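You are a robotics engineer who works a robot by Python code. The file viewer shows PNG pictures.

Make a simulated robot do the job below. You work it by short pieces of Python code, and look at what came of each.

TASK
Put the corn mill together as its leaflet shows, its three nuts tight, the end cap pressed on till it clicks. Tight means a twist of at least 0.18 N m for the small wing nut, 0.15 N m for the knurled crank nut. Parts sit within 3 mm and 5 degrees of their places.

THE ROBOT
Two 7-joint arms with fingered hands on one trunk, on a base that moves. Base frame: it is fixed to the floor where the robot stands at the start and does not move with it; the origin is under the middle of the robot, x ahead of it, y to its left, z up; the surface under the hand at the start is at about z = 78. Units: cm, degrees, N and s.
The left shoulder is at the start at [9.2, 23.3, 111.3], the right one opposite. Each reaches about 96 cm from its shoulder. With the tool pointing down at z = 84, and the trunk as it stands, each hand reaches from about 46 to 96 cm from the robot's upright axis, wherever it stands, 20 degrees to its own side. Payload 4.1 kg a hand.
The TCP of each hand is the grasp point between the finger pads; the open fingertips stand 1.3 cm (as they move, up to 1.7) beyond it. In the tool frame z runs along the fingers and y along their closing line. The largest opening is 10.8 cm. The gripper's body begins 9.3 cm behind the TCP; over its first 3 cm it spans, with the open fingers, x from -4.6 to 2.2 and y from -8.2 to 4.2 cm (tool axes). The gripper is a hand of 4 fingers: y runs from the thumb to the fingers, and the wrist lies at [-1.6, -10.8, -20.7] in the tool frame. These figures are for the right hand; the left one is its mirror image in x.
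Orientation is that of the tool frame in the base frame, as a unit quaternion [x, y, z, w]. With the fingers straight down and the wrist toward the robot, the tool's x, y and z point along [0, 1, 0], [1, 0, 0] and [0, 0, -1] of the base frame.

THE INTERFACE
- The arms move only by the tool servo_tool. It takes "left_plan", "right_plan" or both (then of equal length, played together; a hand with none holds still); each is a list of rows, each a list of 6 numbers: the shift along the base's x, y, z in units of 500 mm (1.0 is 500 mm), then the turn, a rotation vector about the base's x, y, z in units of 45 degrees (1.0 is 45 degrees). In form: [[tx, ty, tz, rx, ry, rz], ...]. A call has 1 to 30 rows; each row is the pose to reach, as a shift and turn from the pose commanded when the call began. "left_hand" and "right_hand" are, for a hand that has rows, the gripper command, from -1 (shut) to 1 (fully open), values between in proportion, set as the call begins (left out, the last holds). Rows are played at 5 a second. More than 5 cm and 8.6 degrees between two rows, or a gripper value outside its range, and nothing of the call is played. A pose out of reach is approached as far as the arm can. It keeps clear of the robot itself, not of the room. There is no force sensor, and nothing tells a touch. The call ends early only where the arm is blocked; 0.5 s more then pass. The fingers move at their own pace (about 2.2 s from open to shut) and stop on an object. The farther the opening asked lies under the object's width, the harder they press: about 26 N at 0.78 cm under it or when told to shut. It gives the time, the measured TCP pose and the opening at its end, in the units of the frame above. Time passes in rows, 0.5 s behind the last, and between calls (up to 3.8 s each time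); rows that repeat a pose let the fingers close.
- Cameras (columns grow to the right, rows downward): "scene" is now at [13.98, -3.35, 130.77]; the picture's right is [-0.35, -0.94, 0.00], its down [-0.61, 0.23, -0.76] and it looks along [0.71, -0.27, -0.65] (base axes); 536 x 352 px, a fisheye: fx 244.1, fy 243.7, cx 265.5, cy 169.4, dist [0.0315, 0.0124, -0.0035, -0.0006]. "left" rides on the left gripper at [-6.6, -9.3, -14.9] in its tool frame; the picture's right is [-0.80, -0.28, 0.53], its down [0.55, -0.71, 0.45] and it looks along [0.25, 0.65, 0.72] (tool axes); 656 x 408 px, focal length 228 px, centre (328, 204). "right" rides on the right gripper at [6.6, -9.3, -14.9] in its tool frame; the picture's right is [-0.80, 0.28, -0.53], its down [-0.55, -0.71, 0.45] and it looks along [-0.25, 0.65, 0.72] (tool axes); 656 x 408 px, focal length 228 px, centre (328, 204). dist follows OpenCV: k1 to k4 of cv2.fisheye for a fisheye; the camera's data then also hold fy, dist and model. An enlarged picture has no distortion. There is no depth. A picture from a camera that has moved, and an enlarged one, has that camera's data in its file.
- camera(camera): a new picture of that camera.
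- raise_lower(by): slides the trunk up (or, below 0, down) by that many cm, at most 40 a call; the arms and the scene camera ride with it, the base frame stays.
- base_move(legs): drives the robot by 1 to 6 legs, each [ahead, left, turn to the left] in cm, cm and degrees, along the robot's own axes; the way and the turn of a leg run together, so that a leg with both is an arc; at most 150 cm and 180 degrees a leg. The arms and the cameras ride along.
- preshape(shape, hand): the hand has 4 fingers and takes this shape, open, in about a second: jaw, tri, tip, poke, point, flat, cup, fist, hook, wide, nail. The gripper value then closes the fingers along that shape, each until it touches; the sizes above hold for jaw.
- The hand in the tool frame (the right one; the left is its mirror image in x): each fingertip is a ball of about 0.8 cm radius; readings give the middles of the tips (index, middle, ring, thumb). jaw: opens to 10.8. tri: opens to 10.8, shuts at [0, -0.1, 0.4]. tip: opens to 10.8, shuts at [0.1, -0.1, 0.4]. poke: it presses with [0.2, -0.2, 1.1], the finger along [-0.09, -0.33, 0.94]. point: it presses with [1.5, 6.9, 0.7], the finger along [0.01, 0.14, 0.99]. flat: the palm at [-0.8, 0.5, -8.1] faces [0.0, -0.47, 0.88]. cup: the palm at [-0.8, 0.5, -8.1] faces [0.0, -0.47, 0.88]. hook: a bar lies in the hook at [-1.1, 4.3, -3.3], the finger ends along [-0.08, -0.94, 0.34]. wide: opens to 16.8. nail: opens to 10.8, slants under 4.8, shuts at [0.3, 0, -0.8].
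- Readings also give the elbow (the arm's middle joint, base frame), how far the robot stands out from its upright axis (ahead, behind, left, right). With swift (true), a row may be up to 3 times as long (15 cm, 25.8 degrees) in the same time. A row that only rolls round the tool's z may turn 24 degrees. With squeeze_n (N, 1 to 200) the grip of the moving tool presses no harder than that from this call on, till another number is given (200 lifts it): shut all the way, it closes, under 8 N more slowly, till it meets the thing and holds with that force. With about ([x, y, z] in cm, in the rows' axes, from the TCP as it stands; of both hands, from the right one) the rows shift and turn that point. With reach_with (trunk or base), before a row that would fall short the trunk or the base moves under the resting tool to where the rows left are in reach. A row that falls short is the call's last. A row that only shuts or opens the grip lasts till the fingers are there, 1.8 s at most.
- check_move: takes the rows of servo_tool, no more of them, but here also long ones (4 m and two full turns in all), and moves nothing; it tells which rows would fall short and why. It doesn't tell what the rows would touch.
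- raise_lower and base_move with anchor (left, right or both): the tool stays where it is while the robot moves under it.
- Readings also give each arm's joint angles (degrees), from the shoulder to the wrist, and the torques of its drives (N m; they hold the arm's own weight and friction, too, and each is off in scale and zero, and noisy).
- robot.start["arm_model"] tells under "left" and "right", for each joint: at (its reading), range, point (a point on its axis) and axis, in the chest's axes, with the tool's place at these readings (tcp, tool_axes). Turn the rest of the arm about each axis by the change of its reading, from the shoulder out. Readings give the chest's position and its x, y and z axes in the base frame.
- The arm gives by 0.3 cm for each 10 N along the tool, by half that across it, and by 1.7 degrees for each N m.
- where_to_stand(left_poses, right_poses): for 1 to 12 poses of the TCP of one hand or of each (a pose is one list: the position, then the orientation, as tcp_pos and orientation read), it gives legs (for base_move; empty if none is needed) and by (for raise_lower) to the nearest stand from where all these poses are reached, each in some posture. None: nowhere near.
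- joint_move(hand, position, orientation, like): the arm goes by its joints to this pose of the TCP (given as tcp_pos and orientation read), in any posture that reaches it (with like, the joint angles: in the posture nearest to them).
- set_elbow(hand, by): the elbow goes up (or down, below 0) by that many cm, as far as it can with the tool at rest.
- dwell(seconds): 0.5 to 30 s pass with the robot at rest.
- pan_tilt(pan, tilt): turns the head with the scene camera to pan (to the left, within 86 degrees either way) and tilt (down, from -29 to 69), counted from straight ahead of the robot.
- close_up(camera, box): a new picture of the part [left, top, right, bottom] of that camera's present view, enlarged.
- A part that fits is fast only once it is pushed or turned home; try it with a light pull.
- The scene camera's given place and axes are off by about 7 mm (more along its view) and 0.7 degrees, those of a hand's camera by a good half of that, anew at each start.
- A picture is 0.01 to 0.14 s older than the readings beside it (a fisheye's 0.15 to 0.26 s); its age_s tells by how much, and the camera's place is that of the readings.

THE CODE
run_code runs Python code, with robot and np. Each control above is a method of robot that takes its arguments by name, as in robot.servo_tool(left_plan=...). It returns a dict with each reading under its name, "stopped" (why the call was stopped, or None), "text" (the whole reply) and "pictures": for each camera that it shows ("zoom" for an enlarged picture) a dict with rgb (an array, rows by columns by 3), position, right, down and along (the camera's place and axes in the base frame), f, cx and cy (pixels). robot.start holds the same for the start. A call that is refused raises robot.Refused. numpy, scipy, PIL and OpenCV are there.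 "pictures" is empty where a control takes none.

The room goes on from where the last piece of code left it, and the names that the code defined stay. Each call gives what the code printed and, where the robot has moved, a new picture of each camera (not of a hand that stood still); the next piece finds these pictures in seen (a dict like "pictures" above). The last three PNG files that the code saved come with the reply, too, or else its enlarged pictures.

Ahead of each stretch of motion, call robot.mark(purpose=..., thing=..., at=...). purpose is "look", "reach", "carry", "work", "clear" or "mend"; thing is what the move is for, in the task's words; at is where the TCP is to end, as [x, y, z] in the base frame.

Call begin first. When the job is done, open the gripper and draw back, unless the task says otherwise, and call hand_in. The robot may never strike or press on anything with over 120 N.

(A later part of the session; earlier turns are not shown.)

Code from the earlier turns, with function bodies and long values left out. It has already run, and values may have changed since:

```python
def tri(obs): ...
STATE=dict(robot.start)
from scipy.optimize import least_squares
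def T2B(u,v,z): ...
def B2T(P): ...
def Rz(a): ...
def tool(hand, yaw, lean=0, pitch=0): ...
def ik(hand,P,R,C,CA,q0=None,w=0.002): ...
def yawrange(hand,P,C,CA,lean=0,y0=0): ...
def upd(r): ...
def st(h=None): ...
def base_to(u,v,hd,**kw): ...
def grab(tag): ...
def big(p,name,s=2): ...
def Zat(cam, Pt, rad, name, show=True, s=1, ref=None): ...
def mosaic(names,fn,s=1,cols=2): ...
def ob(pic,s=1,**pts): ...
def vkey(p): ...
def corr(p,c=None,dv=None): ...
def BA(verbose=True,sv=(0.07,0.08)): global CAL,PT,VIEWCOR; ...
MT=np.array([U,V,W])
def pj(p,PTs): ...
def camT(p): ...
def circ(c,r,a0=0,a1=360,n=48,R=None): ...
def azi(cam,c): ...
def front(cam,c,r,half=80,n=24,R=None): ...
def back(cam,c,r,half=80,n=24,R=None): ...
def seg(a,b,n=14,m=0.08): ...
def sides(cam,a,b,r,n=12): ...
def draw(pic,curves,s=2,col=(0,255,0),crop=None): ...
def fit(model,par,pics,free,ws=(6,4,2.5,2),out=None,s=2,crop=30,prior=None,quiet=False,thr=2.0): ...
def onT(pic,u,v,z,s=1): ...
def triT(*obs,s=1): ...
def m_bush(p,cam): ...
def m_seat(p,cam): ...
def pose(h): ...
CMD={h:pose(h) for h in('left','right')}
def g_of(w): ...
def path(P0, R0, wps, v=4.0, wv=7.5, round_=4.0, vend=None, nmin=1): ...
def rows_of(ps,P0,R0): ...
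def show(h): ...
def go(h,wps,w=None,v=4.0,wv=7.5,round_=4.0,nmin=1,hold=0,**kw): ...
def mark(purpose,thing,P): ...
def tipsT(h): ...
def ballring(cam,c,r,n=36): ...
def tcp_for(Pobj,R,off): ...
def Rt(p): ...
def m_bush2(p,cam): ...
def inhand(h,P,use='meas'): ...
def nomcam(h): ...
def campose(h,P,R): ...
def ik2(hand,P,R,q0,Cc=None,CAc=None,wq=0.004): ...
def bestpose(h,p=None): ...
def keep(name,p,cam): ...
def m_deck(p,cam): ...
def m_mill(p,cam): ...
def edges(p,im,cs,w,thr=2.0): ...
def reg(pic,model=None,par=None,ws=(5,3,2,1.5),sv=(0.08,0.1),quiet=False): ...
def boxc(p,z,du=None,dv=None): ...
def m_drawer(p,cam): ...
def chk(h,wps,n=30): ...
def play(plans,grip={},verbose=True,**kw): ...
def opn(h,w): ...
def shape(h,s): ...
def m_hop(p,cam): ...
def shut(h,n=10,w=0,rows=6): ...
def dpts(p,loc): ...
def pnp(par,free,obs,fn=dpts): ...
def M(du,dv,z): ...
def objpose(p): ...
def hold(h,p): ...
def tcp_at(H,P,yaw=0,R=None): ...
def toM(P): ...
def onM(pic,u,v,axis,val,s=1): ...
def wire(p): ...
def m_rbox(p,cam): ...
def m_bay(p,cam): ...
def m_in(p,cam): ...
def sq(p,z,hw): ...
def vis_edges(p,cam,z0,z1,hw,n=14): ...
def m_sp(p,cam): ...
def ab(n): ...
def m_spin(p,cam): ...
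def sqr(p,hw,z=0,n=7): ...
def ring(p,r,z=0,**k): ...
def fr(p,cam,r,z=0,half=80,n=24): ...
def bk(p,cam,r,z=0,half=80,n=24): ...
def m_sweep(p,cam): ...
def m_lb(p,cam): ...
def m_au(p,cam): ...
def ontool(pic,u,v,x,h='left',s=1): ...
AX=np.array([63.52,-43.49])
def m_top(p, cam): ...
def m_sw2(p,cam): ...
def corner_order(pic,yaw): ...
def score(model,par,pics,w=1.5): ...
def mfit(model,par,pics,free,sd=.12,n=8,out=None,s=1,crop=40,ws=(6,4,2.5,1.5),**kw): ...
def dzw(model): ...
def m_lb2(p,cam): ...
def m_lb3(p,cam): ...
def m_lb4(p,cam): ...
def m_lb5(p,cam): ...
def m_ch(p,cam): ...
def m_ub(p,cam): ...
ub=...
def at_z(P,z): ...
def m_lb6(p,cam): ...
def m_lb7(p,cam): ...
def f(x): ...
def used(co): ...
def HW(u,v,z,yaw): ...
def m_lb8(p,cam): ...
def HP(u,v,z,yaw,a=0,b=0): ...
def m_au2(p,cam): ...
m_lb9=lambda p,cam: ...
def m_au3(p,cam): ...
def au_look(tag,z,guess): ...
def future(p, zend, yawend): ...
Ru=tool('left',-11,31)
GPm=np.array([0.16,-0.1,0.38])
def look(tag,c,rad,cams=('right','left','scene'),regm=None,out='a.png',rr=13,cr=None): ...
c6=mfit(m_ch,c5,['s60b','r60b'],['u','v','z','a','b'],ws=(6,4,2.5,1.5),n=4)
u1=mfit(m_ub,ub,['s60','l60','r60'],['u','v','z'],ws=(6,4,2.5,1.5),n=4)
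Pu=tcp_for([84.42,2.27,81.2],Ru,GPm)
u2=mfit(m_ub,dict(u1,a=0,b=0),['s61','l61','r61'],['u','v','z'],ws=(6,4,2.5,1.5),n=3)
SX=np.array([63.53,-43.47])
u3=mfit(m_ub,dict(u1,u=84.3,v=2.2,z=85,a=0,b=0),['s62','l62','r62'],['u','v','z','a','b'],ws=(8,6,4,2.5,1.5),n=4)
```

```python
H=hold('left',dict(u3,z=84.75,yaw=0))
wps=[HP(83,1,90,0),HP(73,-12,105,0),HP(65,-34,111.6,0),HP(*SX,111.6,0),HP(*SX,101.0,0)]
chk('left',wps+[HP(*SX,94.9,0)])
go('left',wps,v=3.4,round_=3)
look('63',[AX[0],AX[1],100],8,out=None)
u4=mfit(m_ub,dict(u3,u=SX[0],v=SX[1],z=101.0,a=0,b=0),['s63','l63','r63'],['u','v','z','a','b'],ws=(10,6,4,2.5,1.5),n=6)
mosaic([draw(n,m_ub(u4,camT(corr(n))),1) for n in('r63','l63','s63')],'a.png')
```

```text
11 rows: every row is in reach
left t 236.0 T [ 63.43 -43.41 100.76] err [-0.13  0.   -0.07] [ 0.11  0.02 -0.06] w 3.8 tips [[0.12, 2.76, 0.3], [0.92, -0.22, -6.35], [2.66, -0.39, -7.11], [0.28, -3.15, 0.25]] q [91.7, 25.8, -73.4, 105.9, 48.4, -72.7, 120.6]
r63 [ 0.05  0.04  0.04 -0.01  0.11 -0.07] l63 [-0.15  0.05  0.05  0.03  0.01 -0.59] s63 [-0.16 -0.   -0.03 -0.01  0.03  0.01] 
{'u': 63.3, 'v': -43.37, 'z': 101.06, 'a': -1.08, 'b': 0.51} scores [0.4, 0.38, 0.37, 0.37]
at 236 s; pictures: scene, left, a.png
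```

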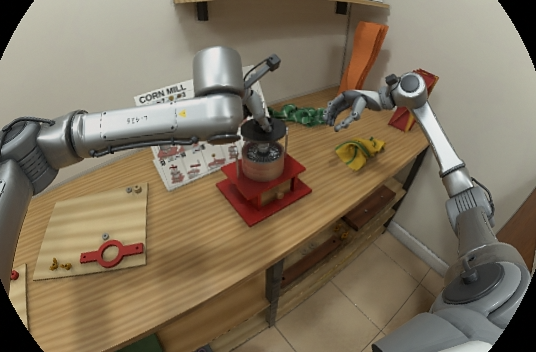

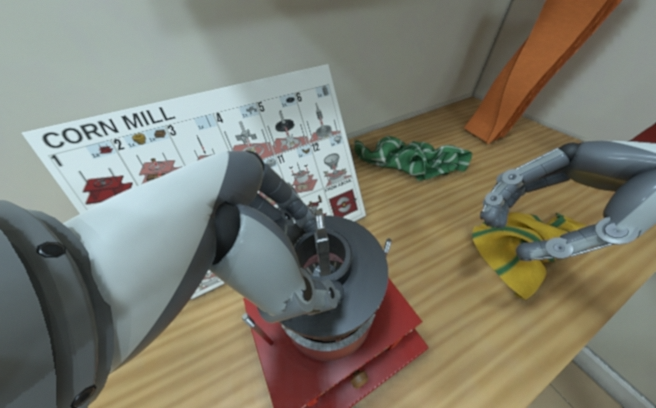

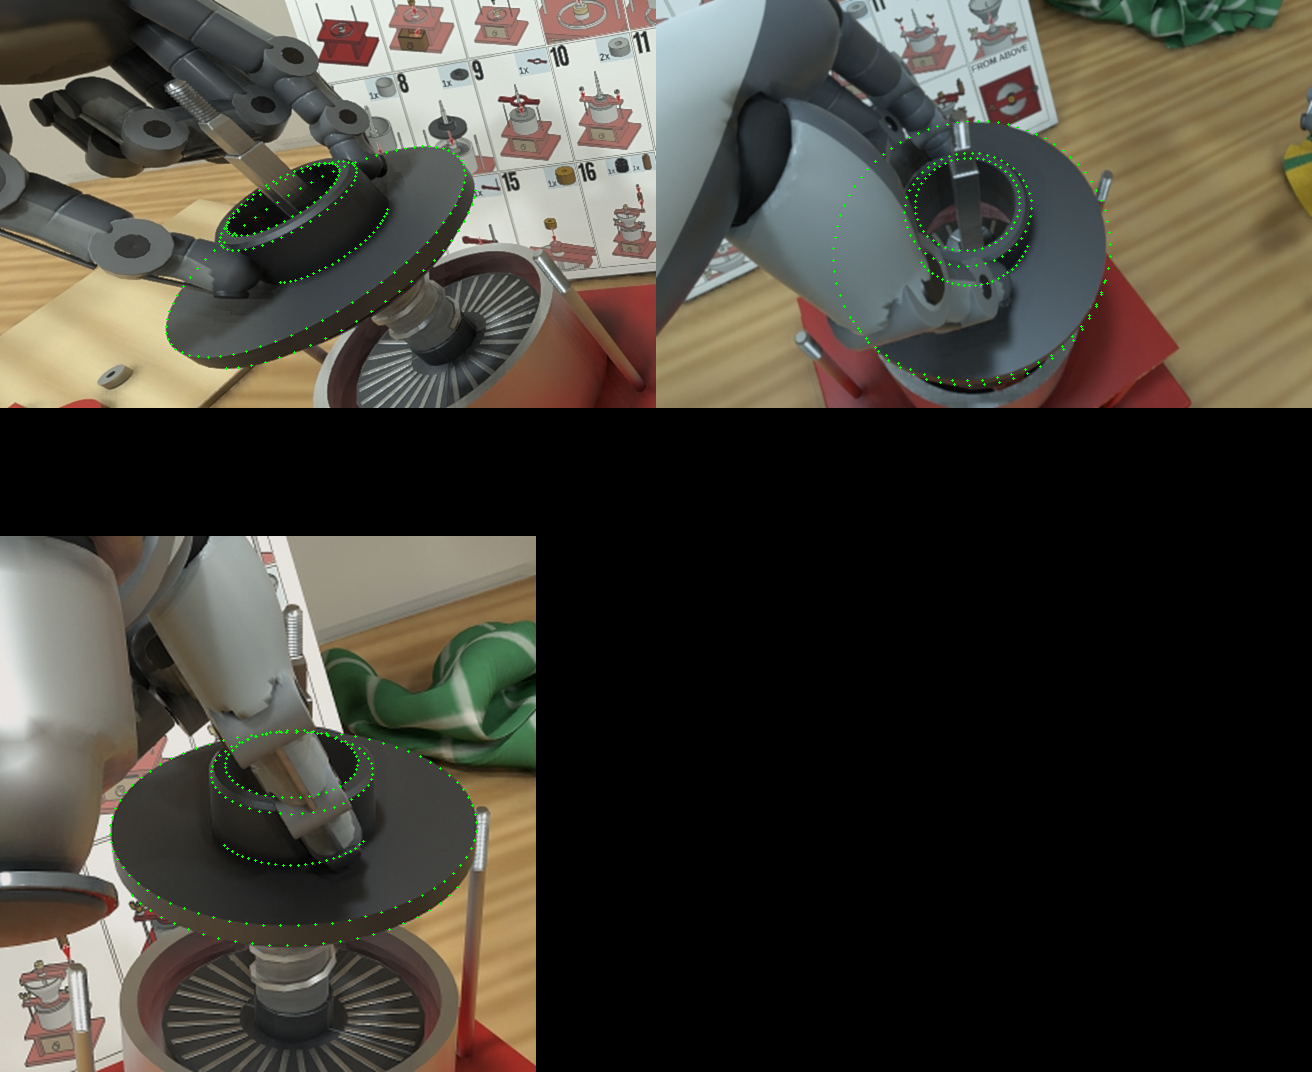

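```python
H=hold('left',dict(u4,yaw=0));SX=np.array([63.56,-43.45])
go('left',[HP(*SX,100.3,0),HP(*SX,96.05,0)],v=1.3,wv=3,round_=.4)
look('64',[AX[0],AX[1],93],8,out=None)
u5=mfit(m_ub,dict(u3,u=SX[0],v=SX[1],z=96.05,a=0,b=0),['s64','l64','r64'],['u','v','z','a','b'],ws=(8,6,4,2.5,1.5),n=6)
m_ch2=lambda p,cam:[fr(p,cam,p['R'],-p['H'],80,40),fr(p,cam,p['R'],0,70,30)]+sides(cam,dpts(p,[[0,0,-1]])[0],dpts(p,[[0,0,-5]])[0],p['R'],10)
c7=fit(m_ch2,c6,['s64','r64'],['u','v'],ws=(4,2.5,1.5))
mosaic([draw(n,m_ub(u5,camT(corr(n)))+m_ch2(c7,camT(corr(n))),1) for n in('r64','l64','s64')],'a.png')
```

```text
left t 237.7 T [ 63.89 -43.38  95.8 ] err [ 0.06  0.1  -0.02] [-0.07  0.14  0.1 ] w 3.8 tips [[0.12, 2.76, 0.3], [0.92, -0.22, -6.35], [2.66, -0.39, -7.11], [0.28, -3.15, 0.25]] q [87.5, 24.0, -76.3, 104.9, 43.0, -71.6, 121.1]
r64 [ 0.03  0.04  0.05 -0.02  0.15 -0.04] l64 [ 0.09  0.19 -0.1   0.47 -0.02  0.19] s64 [-0.16 -0.01 -0.03 -0.02  0.02  0.02] 
{'u': 63.7, 'v': -43.47, 'z': 95.98, 'a': -0.32, 'b': -0.07} scores [0.48, 0.48, 0.48, 0.48]
{'u': 63.59, 'v': -43.46} med px 0.24
at 238 s; pictures: scene, left, a.png
```

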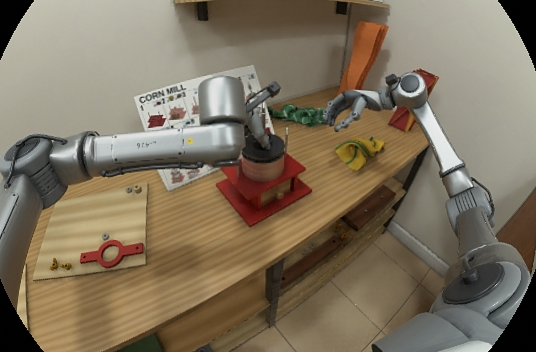

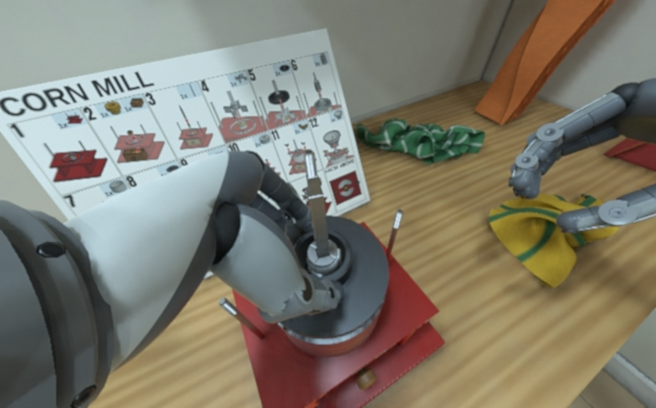

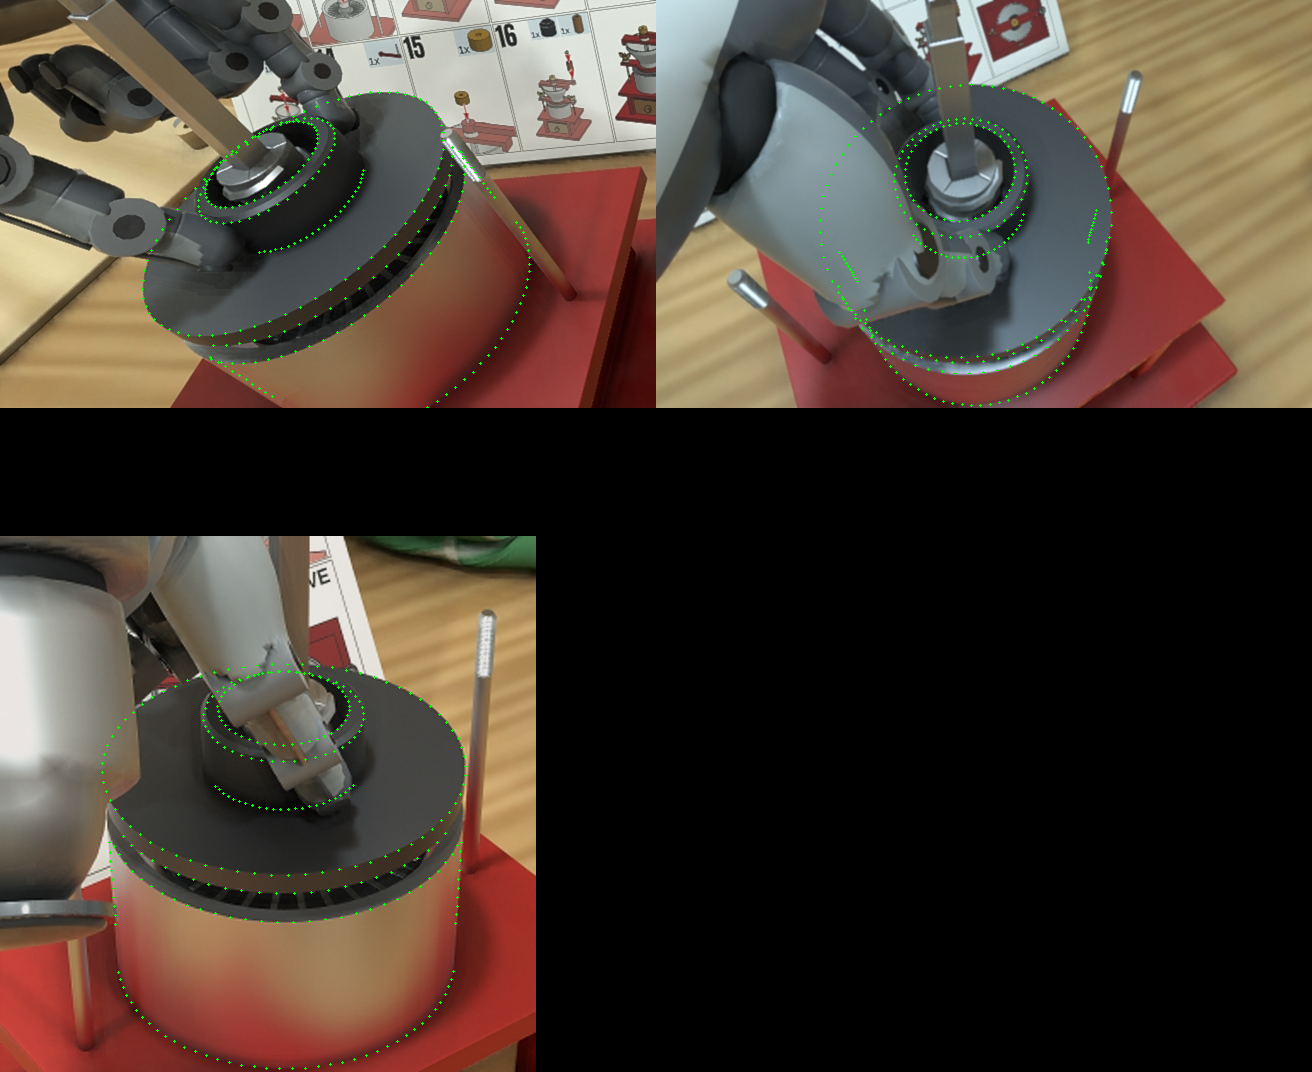

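```python
H=hold('left',dict(u5,yaw=0));SX=np.array([63.58,-43.46])
play({'left':[HP(*SX,z,0) for z in(95.95,95.8,95.55,95.3,95.05,94.85)]})
look('65',[AX[0],AX[1],93],8,out=None)
u6=mfit(m_ub,dict(u3,u=SX[0],v=SX[1],z=95.0,a=0,b=0),['s65','l65','r65'],['u','v','z','a','b'],ws=(8,6,4,2.5,1.5),n=6,sd=.2)
mosaic([draw(n,m_ub(u6,camT(corr(n))),1) for n in('r65','l65','s65')],'a.png')
Zat('scene',[64.7,2.7,79],10,'s65c',False)
def m_cl(p,cam):
    w=p['w'];L=p['L'];R=p['R'];y0=np.sqrt(R*R-w*w);t=p['t'];a=np.degrees(np.arcsin(w/R))+3
    o=[ring(p,p['r'],n=48),ring(p,R,n=24,a0=-90+a,a1=90-a),ring(p,R,n=24,a0=90+a,a1=270-a)]
    for j in(1,-1):
        o+=[circ(dpts(p,[[0,j*p['sd'],0]])[0],p['rh'],R=Rt(p),n=14)]+[dpts(p,seg([i*w,j*y0,0],[i*w,j*L,0],10)) for i in(1,-1)]+[dpts(p,seg([-w,j*L,0],[w,j*L,0],6))]
    if p.get('low',1):
        cl=Rt(p).T@(cam-[p['u'],p['v'],p['z']]);s=np.sign(cl[0])
        o+=[dpts(p,seg([s*w,j*(y0+.8),-t],[s*w,j*L,-t],10)) for j in(1,-1)]+[ring(p,R,-t,n=16,a0=(-50 if s>0 else 130),a1=(50 if s>0 else 230))]
    return o
cb=dict(u=64.68,v=2.7,z=79.35,yaw=-16.9,w=1.3,L=9,R=4.0,r=2.55,sd=7.81,rh=.36,t=.8,a=0,b=0)
cb=mfit(m_cl,cb,['s65c'],['u','v','yaw','w','L','R','r','rh','t'],ws=(8,6,4,2.5,1.5),n=6,out='b.png',s=2)
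```

```text
left t 239.4 T [ 63.75 -43.53  94.66] err [ 0.04 -0.05 -0.04] [ 0.06 -0.34 -0.03] w 3.86 tips [[0.08, 2.77, 0.43], [0.92, -0.22, -6.35], [2.66, -0.39, -7.11], [0.32, -3.12, 0.21]] q [87.2, 23.7, -77.6, 104.8, 42.1, -71.3, 121.7]
r65 [ 0.01  0.04  0.02 -0.    0.19 -0.05] l65 [-0.03  0.03 -0.09  0.01 -0.06 -0.01] s65 [-0.12 -0.   -0.03 -0.   -0.02  0.05] 
{'u': 63.54, 'v': -43.43, 'z': 94.98, 'a': 0.13, 'b': 0.07} scores [0.49, 0.49, 0.49, 0.49]
code149:8: RuntimeWarning: invalid value encountered in sqrt
  w=p['w'];L=p['L'];R=p['R'];y0=np.sqrt(R*R-w*w);t=p['t'];a=np.degrees(np.arcsin(w/R))+3
code149:8: RuntimeWarning: invalid value encountered in arcsin
  w=p['w'];L=p['L'];R=p['R'];y0=np.sqrt(R*R-w*w);t=p['t'];a=np.degrees(np.arcsin(w/R))+3
{'u': 64.96, 'v': 2.85, 'yaw': -16.8, 'w': 1.4, 'L': 9.23, 'R': 4.02, 'r': 2.6, 'rh': 0.38, 't': 0.86} scores [0.92, 0.92, 0.92, 0.92]
at 239 s; pictures: scene, left, a.png, b.png
```

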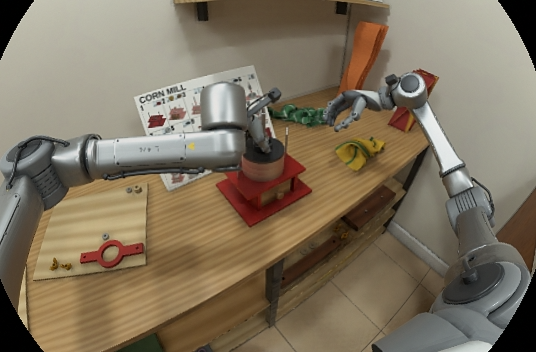

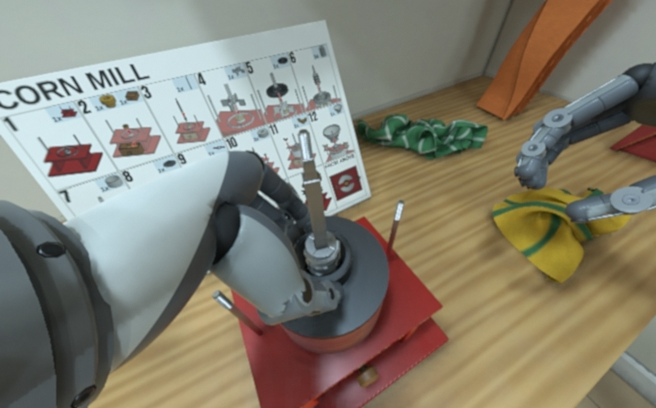

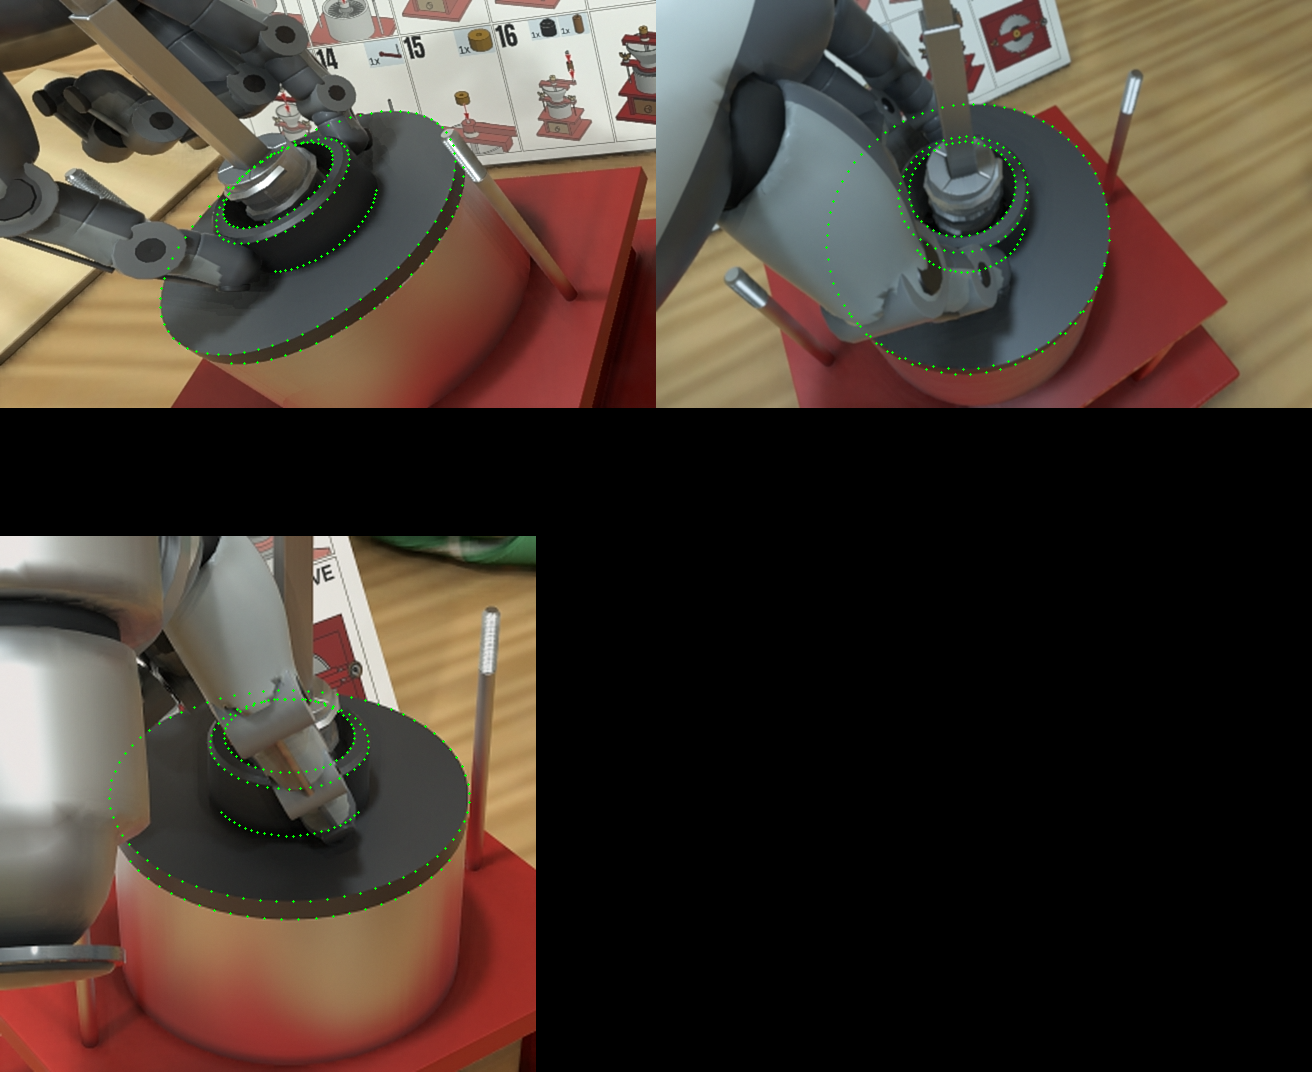

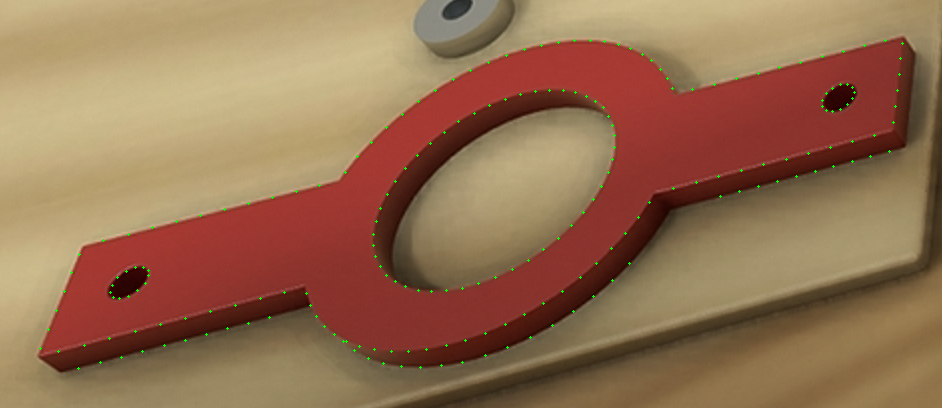

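```python
Zat('right',[64.7,2.7,79],10,'r65c',False)
cb=fit(m_cl,cb,['s65c','r65c'],['u','v','z','yaw'],ws=(8,6,4,2.5,1.5),out='a.png',s=2)
cb=fit(m_cl,cb,['s65c','r65c'],['u','v','z','yaw','t','R','w','L','r'],ws=(2.5,1.5))
toB=lambda P:Rz(cb['yaw']).T@(np.array(P)-[cb['u'],cb['v'],0])
print([toB(onT('s60c',u,v,78.55,2)) for u,v in((1026,508),(1043,300),(1062,100),(5,792),(500,656))])
print(toB([71.03,3.11,79.4]),toB([66.47,16.07,79]))
```

```text
{'u': 64.84, 'v': 2.8, 'z': 79.47, 'yaw': -16.9} med px 0.25
{'u': 64.84, 'v': 2.8, 'z': 79.47, 'yaw': -16.89, 't': 0.86, 'R': 4.01, 'w': 1.39, 'L': 9.21, 'r': 2.59} med px 0.25
[array([-4.55, -9.8 , 78.55]), array([ 1.27, -9.73, 78.55]), array([ 7.81, -9.73, 78.55]), array([-4.57, 11.05, 78.55]), array([-4.6 ,  1.45, 78.55])]
[ 5.83  2.09 79.4 ] [-2.3  13.17 79.  ]
at 239 s; pictures: a.png
```

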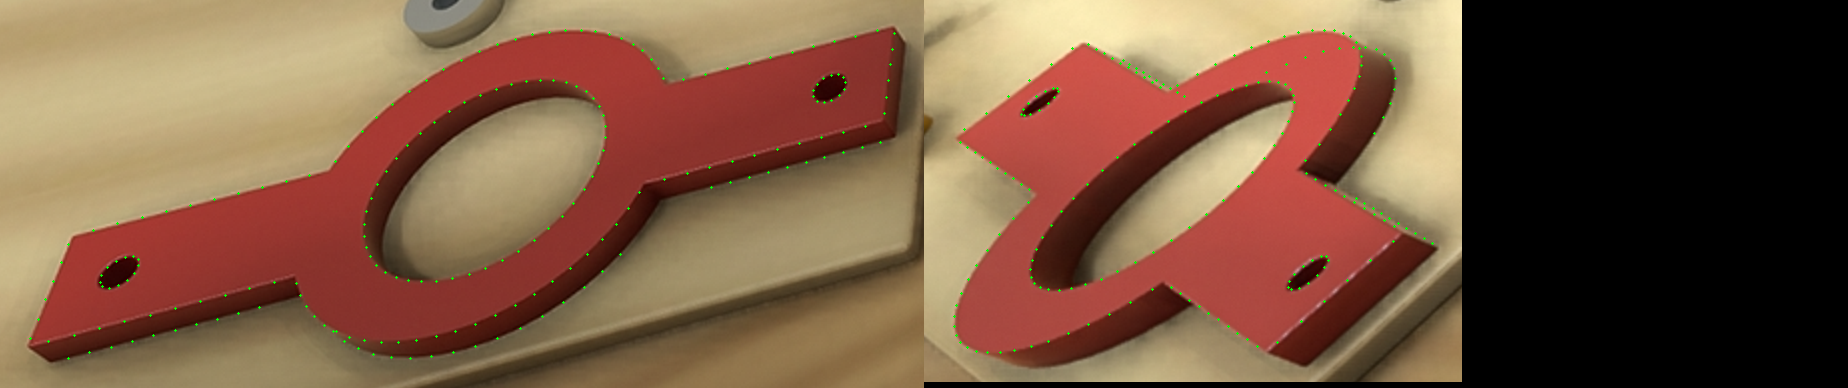

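```python
ti=np.array([0.0,4.4,0.42]);tt=np.array([0.55,-4.65,0.28]);GPw=(ti+tt)/2
def f(x):
    R=MT@tool('left',x[0],32,x[1]);d=R@(ti-tt);return [np.degrees(np.arctan2(d[1],d[0]))+61.9,d[2]*5]
x=least_squares(f,[-58,0]).x;print(x)
Rb=tool('left',x[0],32,x[1])
Pb=tcp_for([cb['u'],cb['v'],79.57],Rb,GPw)
dS=Rz(cb['yaw'])@[-2.5,-7.7,0]
P0,R0=CMD['left']
wps=[(P0+[0.1,0.8,2.5],R0),(P0+[0.5,4,6],None),([65,-24,99],tool('left',-28,31)),(Pb+[0,-1,8],Rb),(Pb+[0,0,2.5],Rb)]
chk('left',wps+[(Pb,Rb),(Pb+dS,Rb),(Pb+dS+[0,0,10],Rb)])
mark('clear','upper burr',wps[1][0])
opn('left',6.4)
mark('reach','clamp bar',Pb)
go('left',wps,w=9.8,v=4,round_=3)
look('66b',[AX[0],AX[1],92],8,cams=('right','scene'),out=None)
u7=mfit(m_ub,u6,['s66b','r66b'],['u','v','z','a','b'],ws=(6,4,2.5,1.5),n=3)
for c in('left','scene','right'): Zat(c,[cb['u'],cb['v'],80],10,c[0]+'66',False)
cb2=fit(m_cl,cb,['l66','s66','r66'],['u','v','z','yaw'],ws=(6,4,2.5,1.5))
mosaic([draw(n,m_cl(cb2,camT(corr(n))),1) for n in('l66','s66','r66')]+['r66b'],'a.png');print(tipsT('left'))
```

```text
[-58.48  -1.09]
12 rows: every row is in reach
left t 240.9 T [ 63.65 -43.44  94.67] err [-0.06  0.05 -0.03] [ 0.06 -0.34 -0.03] w 6.52 tips [[-0.01, 4.03, 0.48], [0.9, -0.36, -5.12], [2.66, -0.67, -6.04], [0.37, -4.07, 0.11]] q [87.2, 23.6, -77.6, 104.7, 42.1, -71.3, 121.7]
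left t 245.2 T [64.79  2.63 82.44] err [-0.09 -0.04 -0.07] [0.18 0.3  0.21] w 9.72 tips [[-0.01, 5.6, 0.35], [0.93, -0.4, -5.11], [2.66, -0.67, -6.04], [0.75, -5.68, 0.23]] q [55.7, 81.7, -65.0, 116.6, 121.0, -41.2, -3.6]
r66b [ 0.03  0.01 -0.01  0.02  0.07 -0.03] s66b [-0.12  0.01 -0.18 -0.02  0.    0.02] 
{'u': 63.51, 'v': -43.45, 'z': 94.95, 'a': -0.0, 'b': -0.01} scores [0.6, 0.6, 0.6]
{'u': 64.75, 'v': 2.85, 'z': 79.47, 'yaw': -16.87} med px 0.28
[[67.56 -2.23 82.01]
 [67.61  4.73 86.28]
 [69.13  5.99 86.15]
 [62.23  7.74 81.98]]
at 245 s; pictures: scene, left, a.png
```

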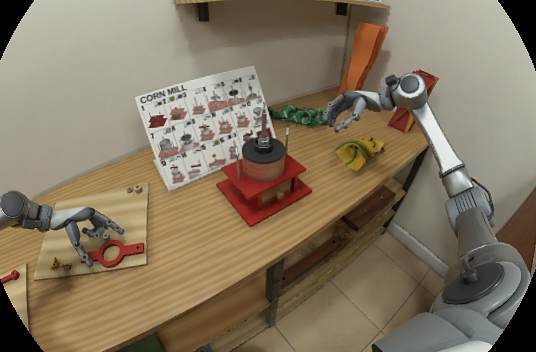

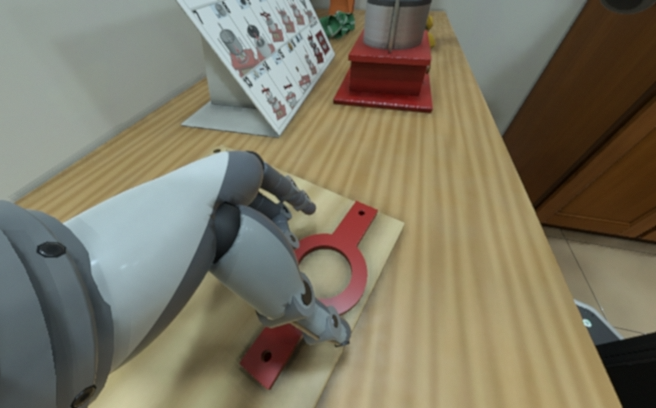

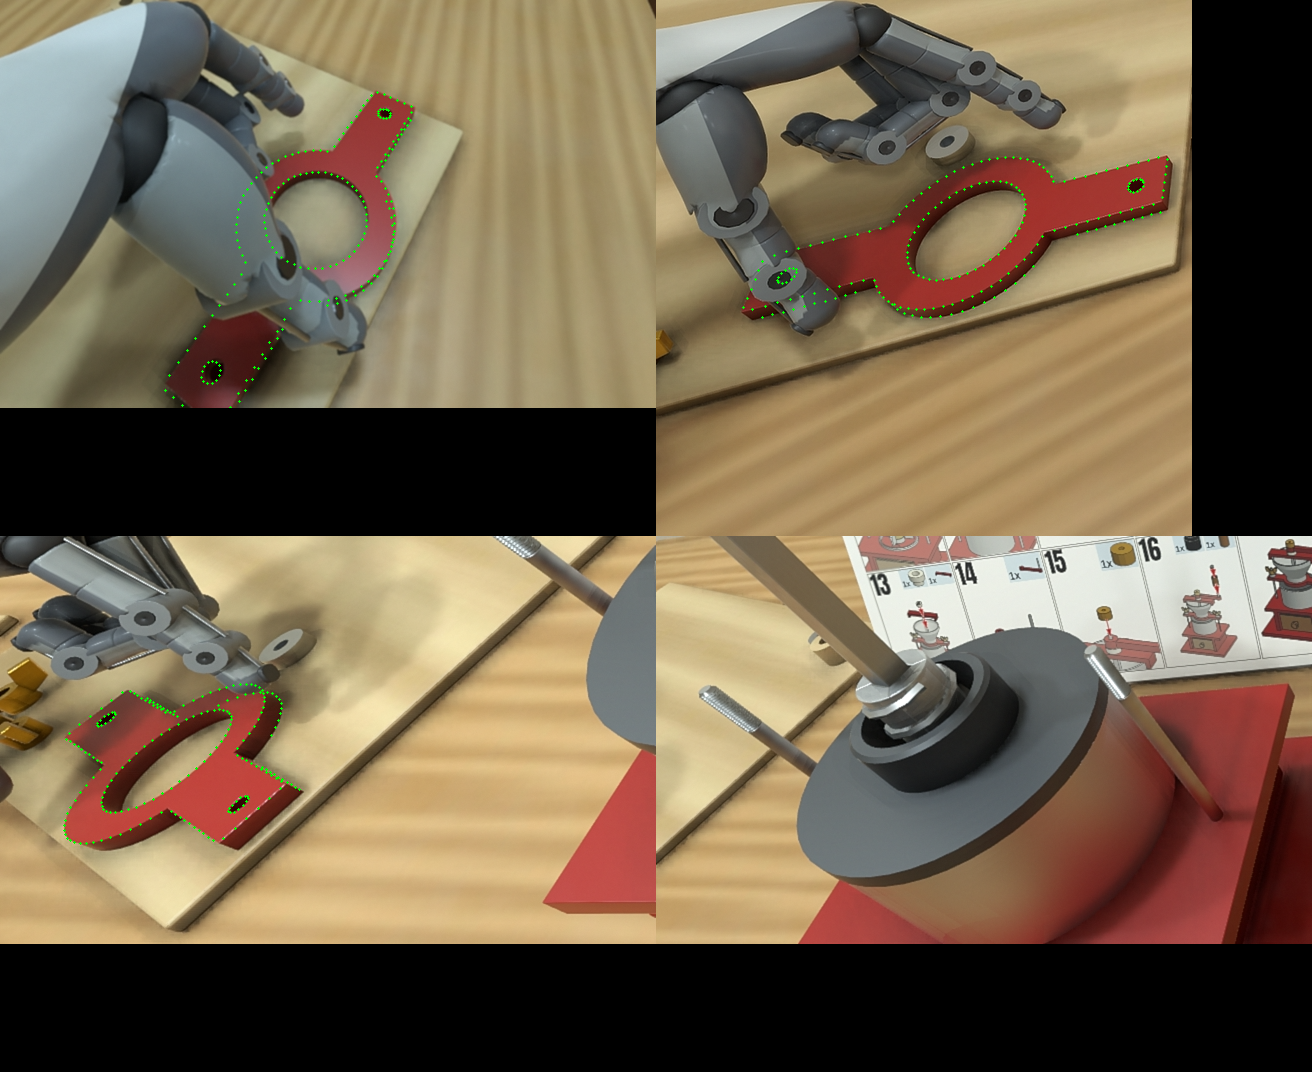

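```python
Pb=tcp_for([64.82,2.84,79.55],Rb,GPw)
go('left',[(Pb,Rb)],v=1.4)
shut('left',4,rows=6)
for c in('left','scene','right'): Zat(c,[cb['u'],cb['v'],79.5],7,c[0]+'67',False)
cb2=fit(m_cl,cb,['l67','s67','r67'],['u','v','z','yaw'],ws=(6,4,2.5,1.5))
mosaic(['l67','s67','r67'],'a.png');print(tipsT('left'))
```

```text
left t 246.4 T [64.82  2.64 80.15] err [-0.03 -0.06  0.16] [0.27 0.35 0.18] w 9.71 tips [[-0.01, 5.6, 0.35], [0.93, -0.4, -5.11], [2.66, -0.67, -6.04], [0.75, -5.68, 0.23]] q [55.8, 80.5, -67.8, 115.6, 120.6, -39.4, -5.2]
left t 248.3 T [64.86  2.6  80.12] err [ 0.01 -0.1   0.13] [0.29 0.23 0.07] w 7.45 tips [[0.06, 4.27, 0.55], [0.96, -0.38, -5.71], [2.63, -0.64, -6.51], [0.54, -4.68, 0.34]] q [55.8, 80.5, -67.8, 115.5, 120.6, -39.5, -5.2]
{'u': 64.66, 'v': 2.8, 'z': 79.6, 'yaw': -16.88} med px 0.31
[[66.88 -1.15 79.51]
 [67.99  4.84 84.46]
 [69.42  6.03 84.26]
 [62.64  6.75 79.67]]
at 248 s; pictures: scene, left, a.png
```

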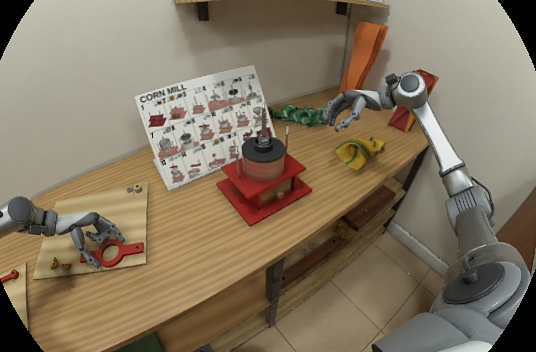

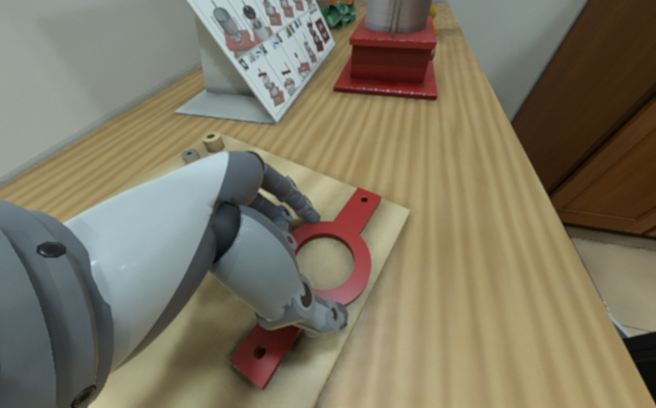

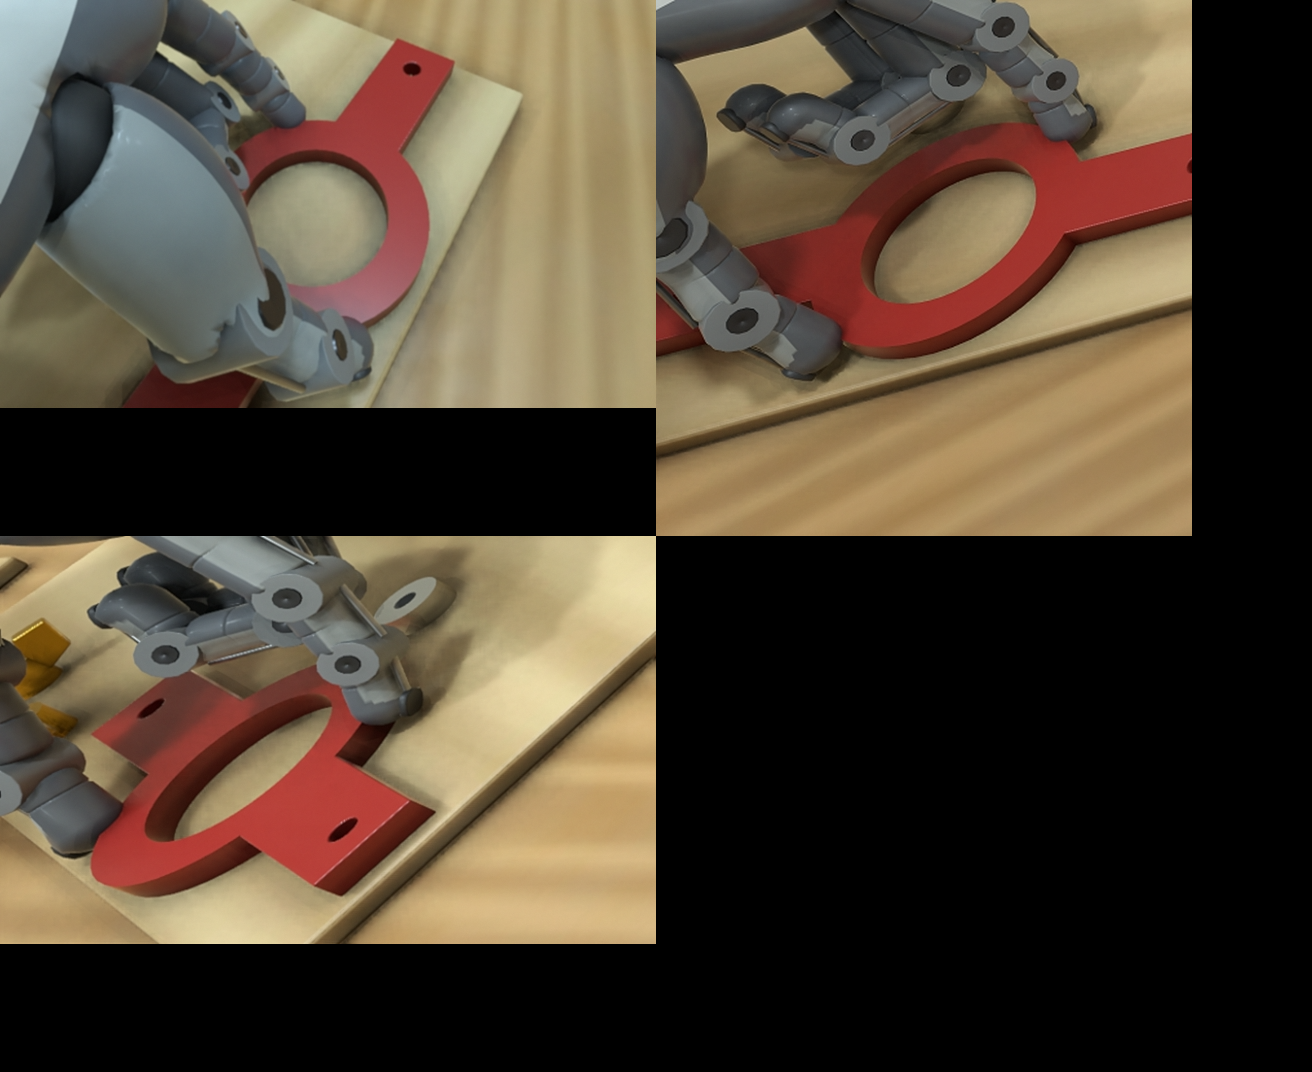

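```python
mark('carry','clamp bar',Pb+dS)
go('left',[(Pb+dS,Rb)],v=1.4)
cc=np.array([cb['u'],cb['v'],79.5])+dS
for c in('left','scene','right'): Zat(c,cc,8,c[0]+'68',False)
cb3=mfit(m_cl,dict(cb,u=cc[0],v=cc[1]),['l68','s68','r68'],['u','v','z','yaw'],ws=(10,6,4,2.5,1.5),n=6,sd=.25)
mosaic([draw(n,m_cl(cb3,camT(corr(n))),1) for n in('l68','s68','r68')],'a.png');print(tipsT('left'),[toB(t) for t in tipsT('left')[[0,3]]],toB([cb3['u'],cb3['v'],0]))
```

```text
left t 250.4 T [60.23 -4.1  80.02] err [ 0.01 -0.16  0.03] [-0.    0.09  0.16] w 7.17 tips [[0.03, 4.29, 0.41], [0.89, -0.31, -6.0], [2.69, -0.62, -6.72], [0.43, -4.66, 0.16]] q [60.2, 77.1, -75.9, 126.6, 101.0, -29.9, 16.7]
{'u': 60.1, 'v': -3.88, 'z': 79.63, 'yaw': -16.95} scores [0.55, 0.55, 0.54, 0.54]
[[62.32 -7.84 79.57]
 [63.47 -1.84 84.64]
 [64.93 -0.57 84.3 ]
 [58.02  0.02 79.75]] [array([  0.68, -10.92,  79.57]), array([-5.72, -4.64, 79.75])] [-2.6  -7.77  0.  ]
at 250 s; pictures: scene, left, a.png
```

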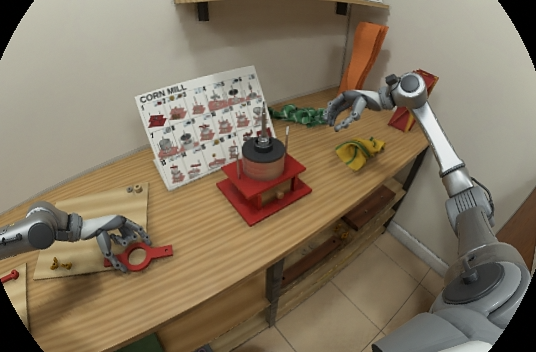

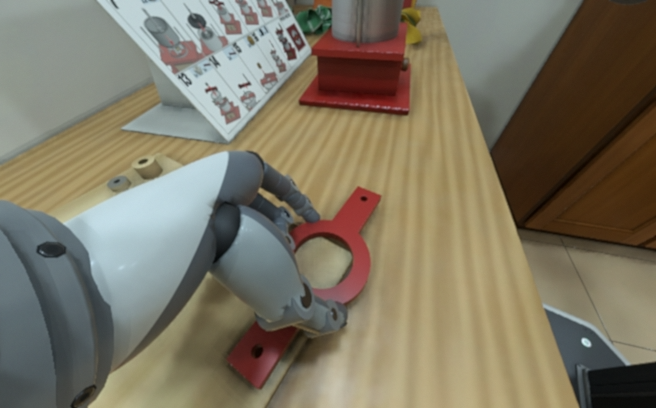

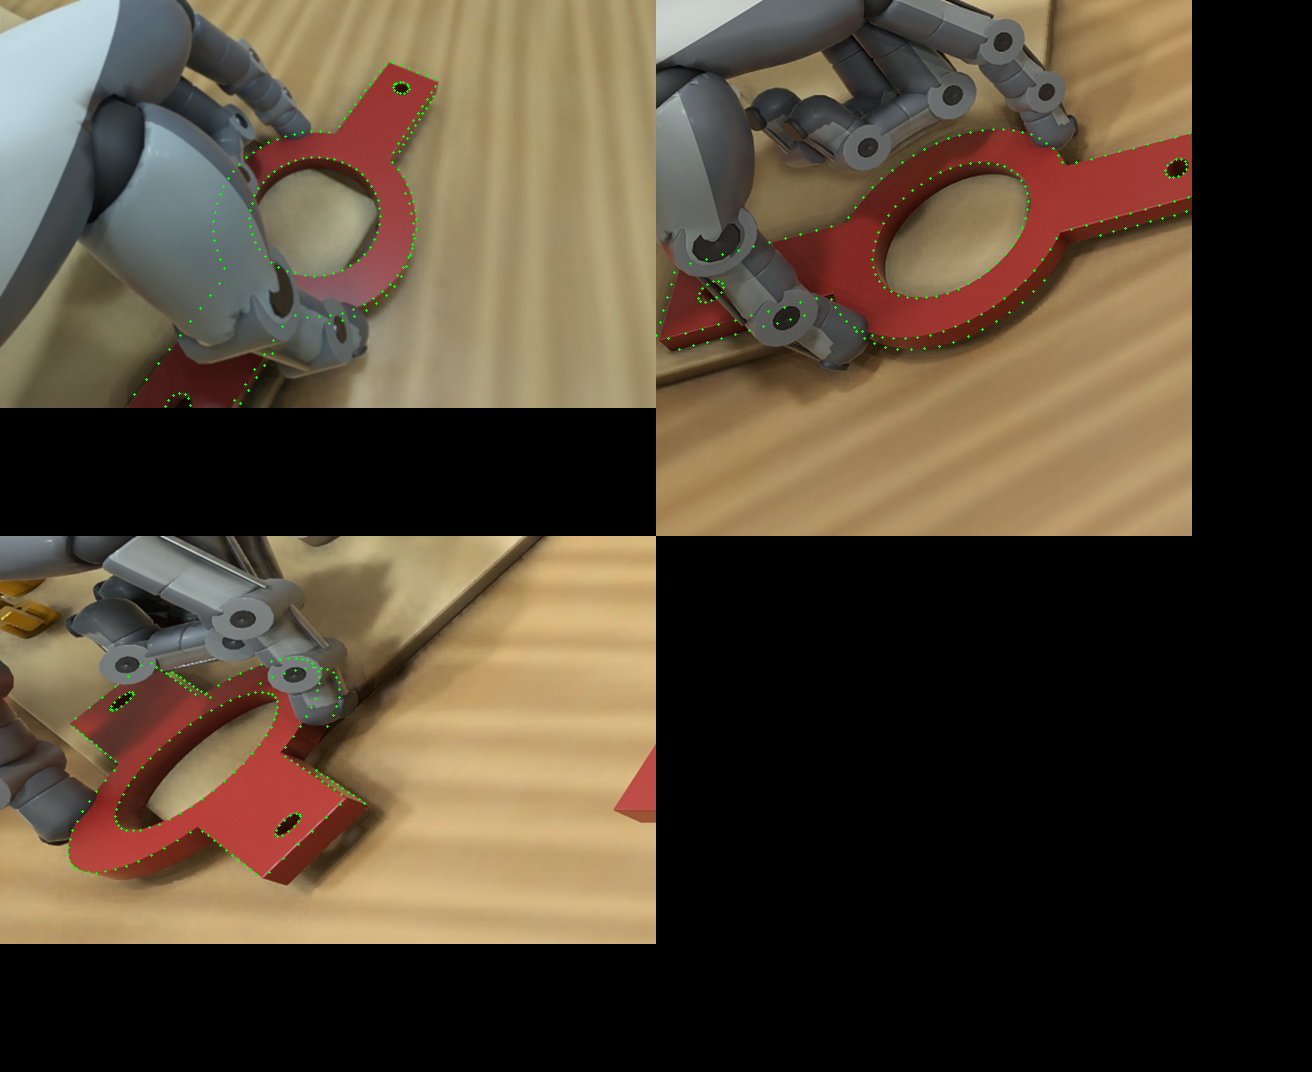

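```python
P0,R0=CMD['left'];Pn=P0+[-.04,.03,-.55]
play({'left':[(P0,R0),(P0,R0),(P0+[0,0,-.2],R0),(Pn,R0)]},{'left':8.8})
shut('left',18,rows=7)
for c in('left','scene','right'): Zat(c,cc,8,c[0]+'69',False)
cb4=mfit(m_cl,dict(cb3,z=79.5),['l69','s69','r69'],['u','v','z','yaw','a','b'],ws=(8,6,4,2.5,1.5),n=6,sd=.15)
mosaic([draw(n,m_cl(cb4,camT(corr(n))),1) for n in('l69','s69','r69')],'a.png');print(tipsT('left'))
```

```text
left t 252.5 T [60.23 -3.98 79.47] err [ 0.05 -0.07  0.03] [0.01 0.37 0.25] w 8.49 tips [[-0.06, 5.23, 0.4], [0.87, -0.35, -5.06], [2.62, -0.7, -6.03], [0.62, -5.22, 0.18]] q [59.7, 76.7, -76.2, 126.4, 100.5, -29.6, 16.6]
left t 255.0 T [60.24 -3.97 79.48] err [ 0.06 -0.06  0.04] [0.01 0.37 0.25] w 7.14 tips [[-0.02, 4.37, 0.42], [0.92, -0.33, -6.36], [2.62, -0.37, -7.15], [0.53, -4.38, 0.35]] q [59.7, 76.7, -76.1, 126.3, 100.6, -29.6, 16.5]
{'u': 60.09, 'v': -3.98, 'z': 79.62, 'yaw': -16.77, 'a': 0.08, 'b': 0.03} scores [0.52, 0.52, 0.52, 0.52]
[[62.33 -7.8  79.04]
 [63.67 -1.58 84.37]
 [65.23 -0.57 84.13]
 [58.15 -0.1  79.  ]]
at 255 s; pictures: scene, left, a.png
```

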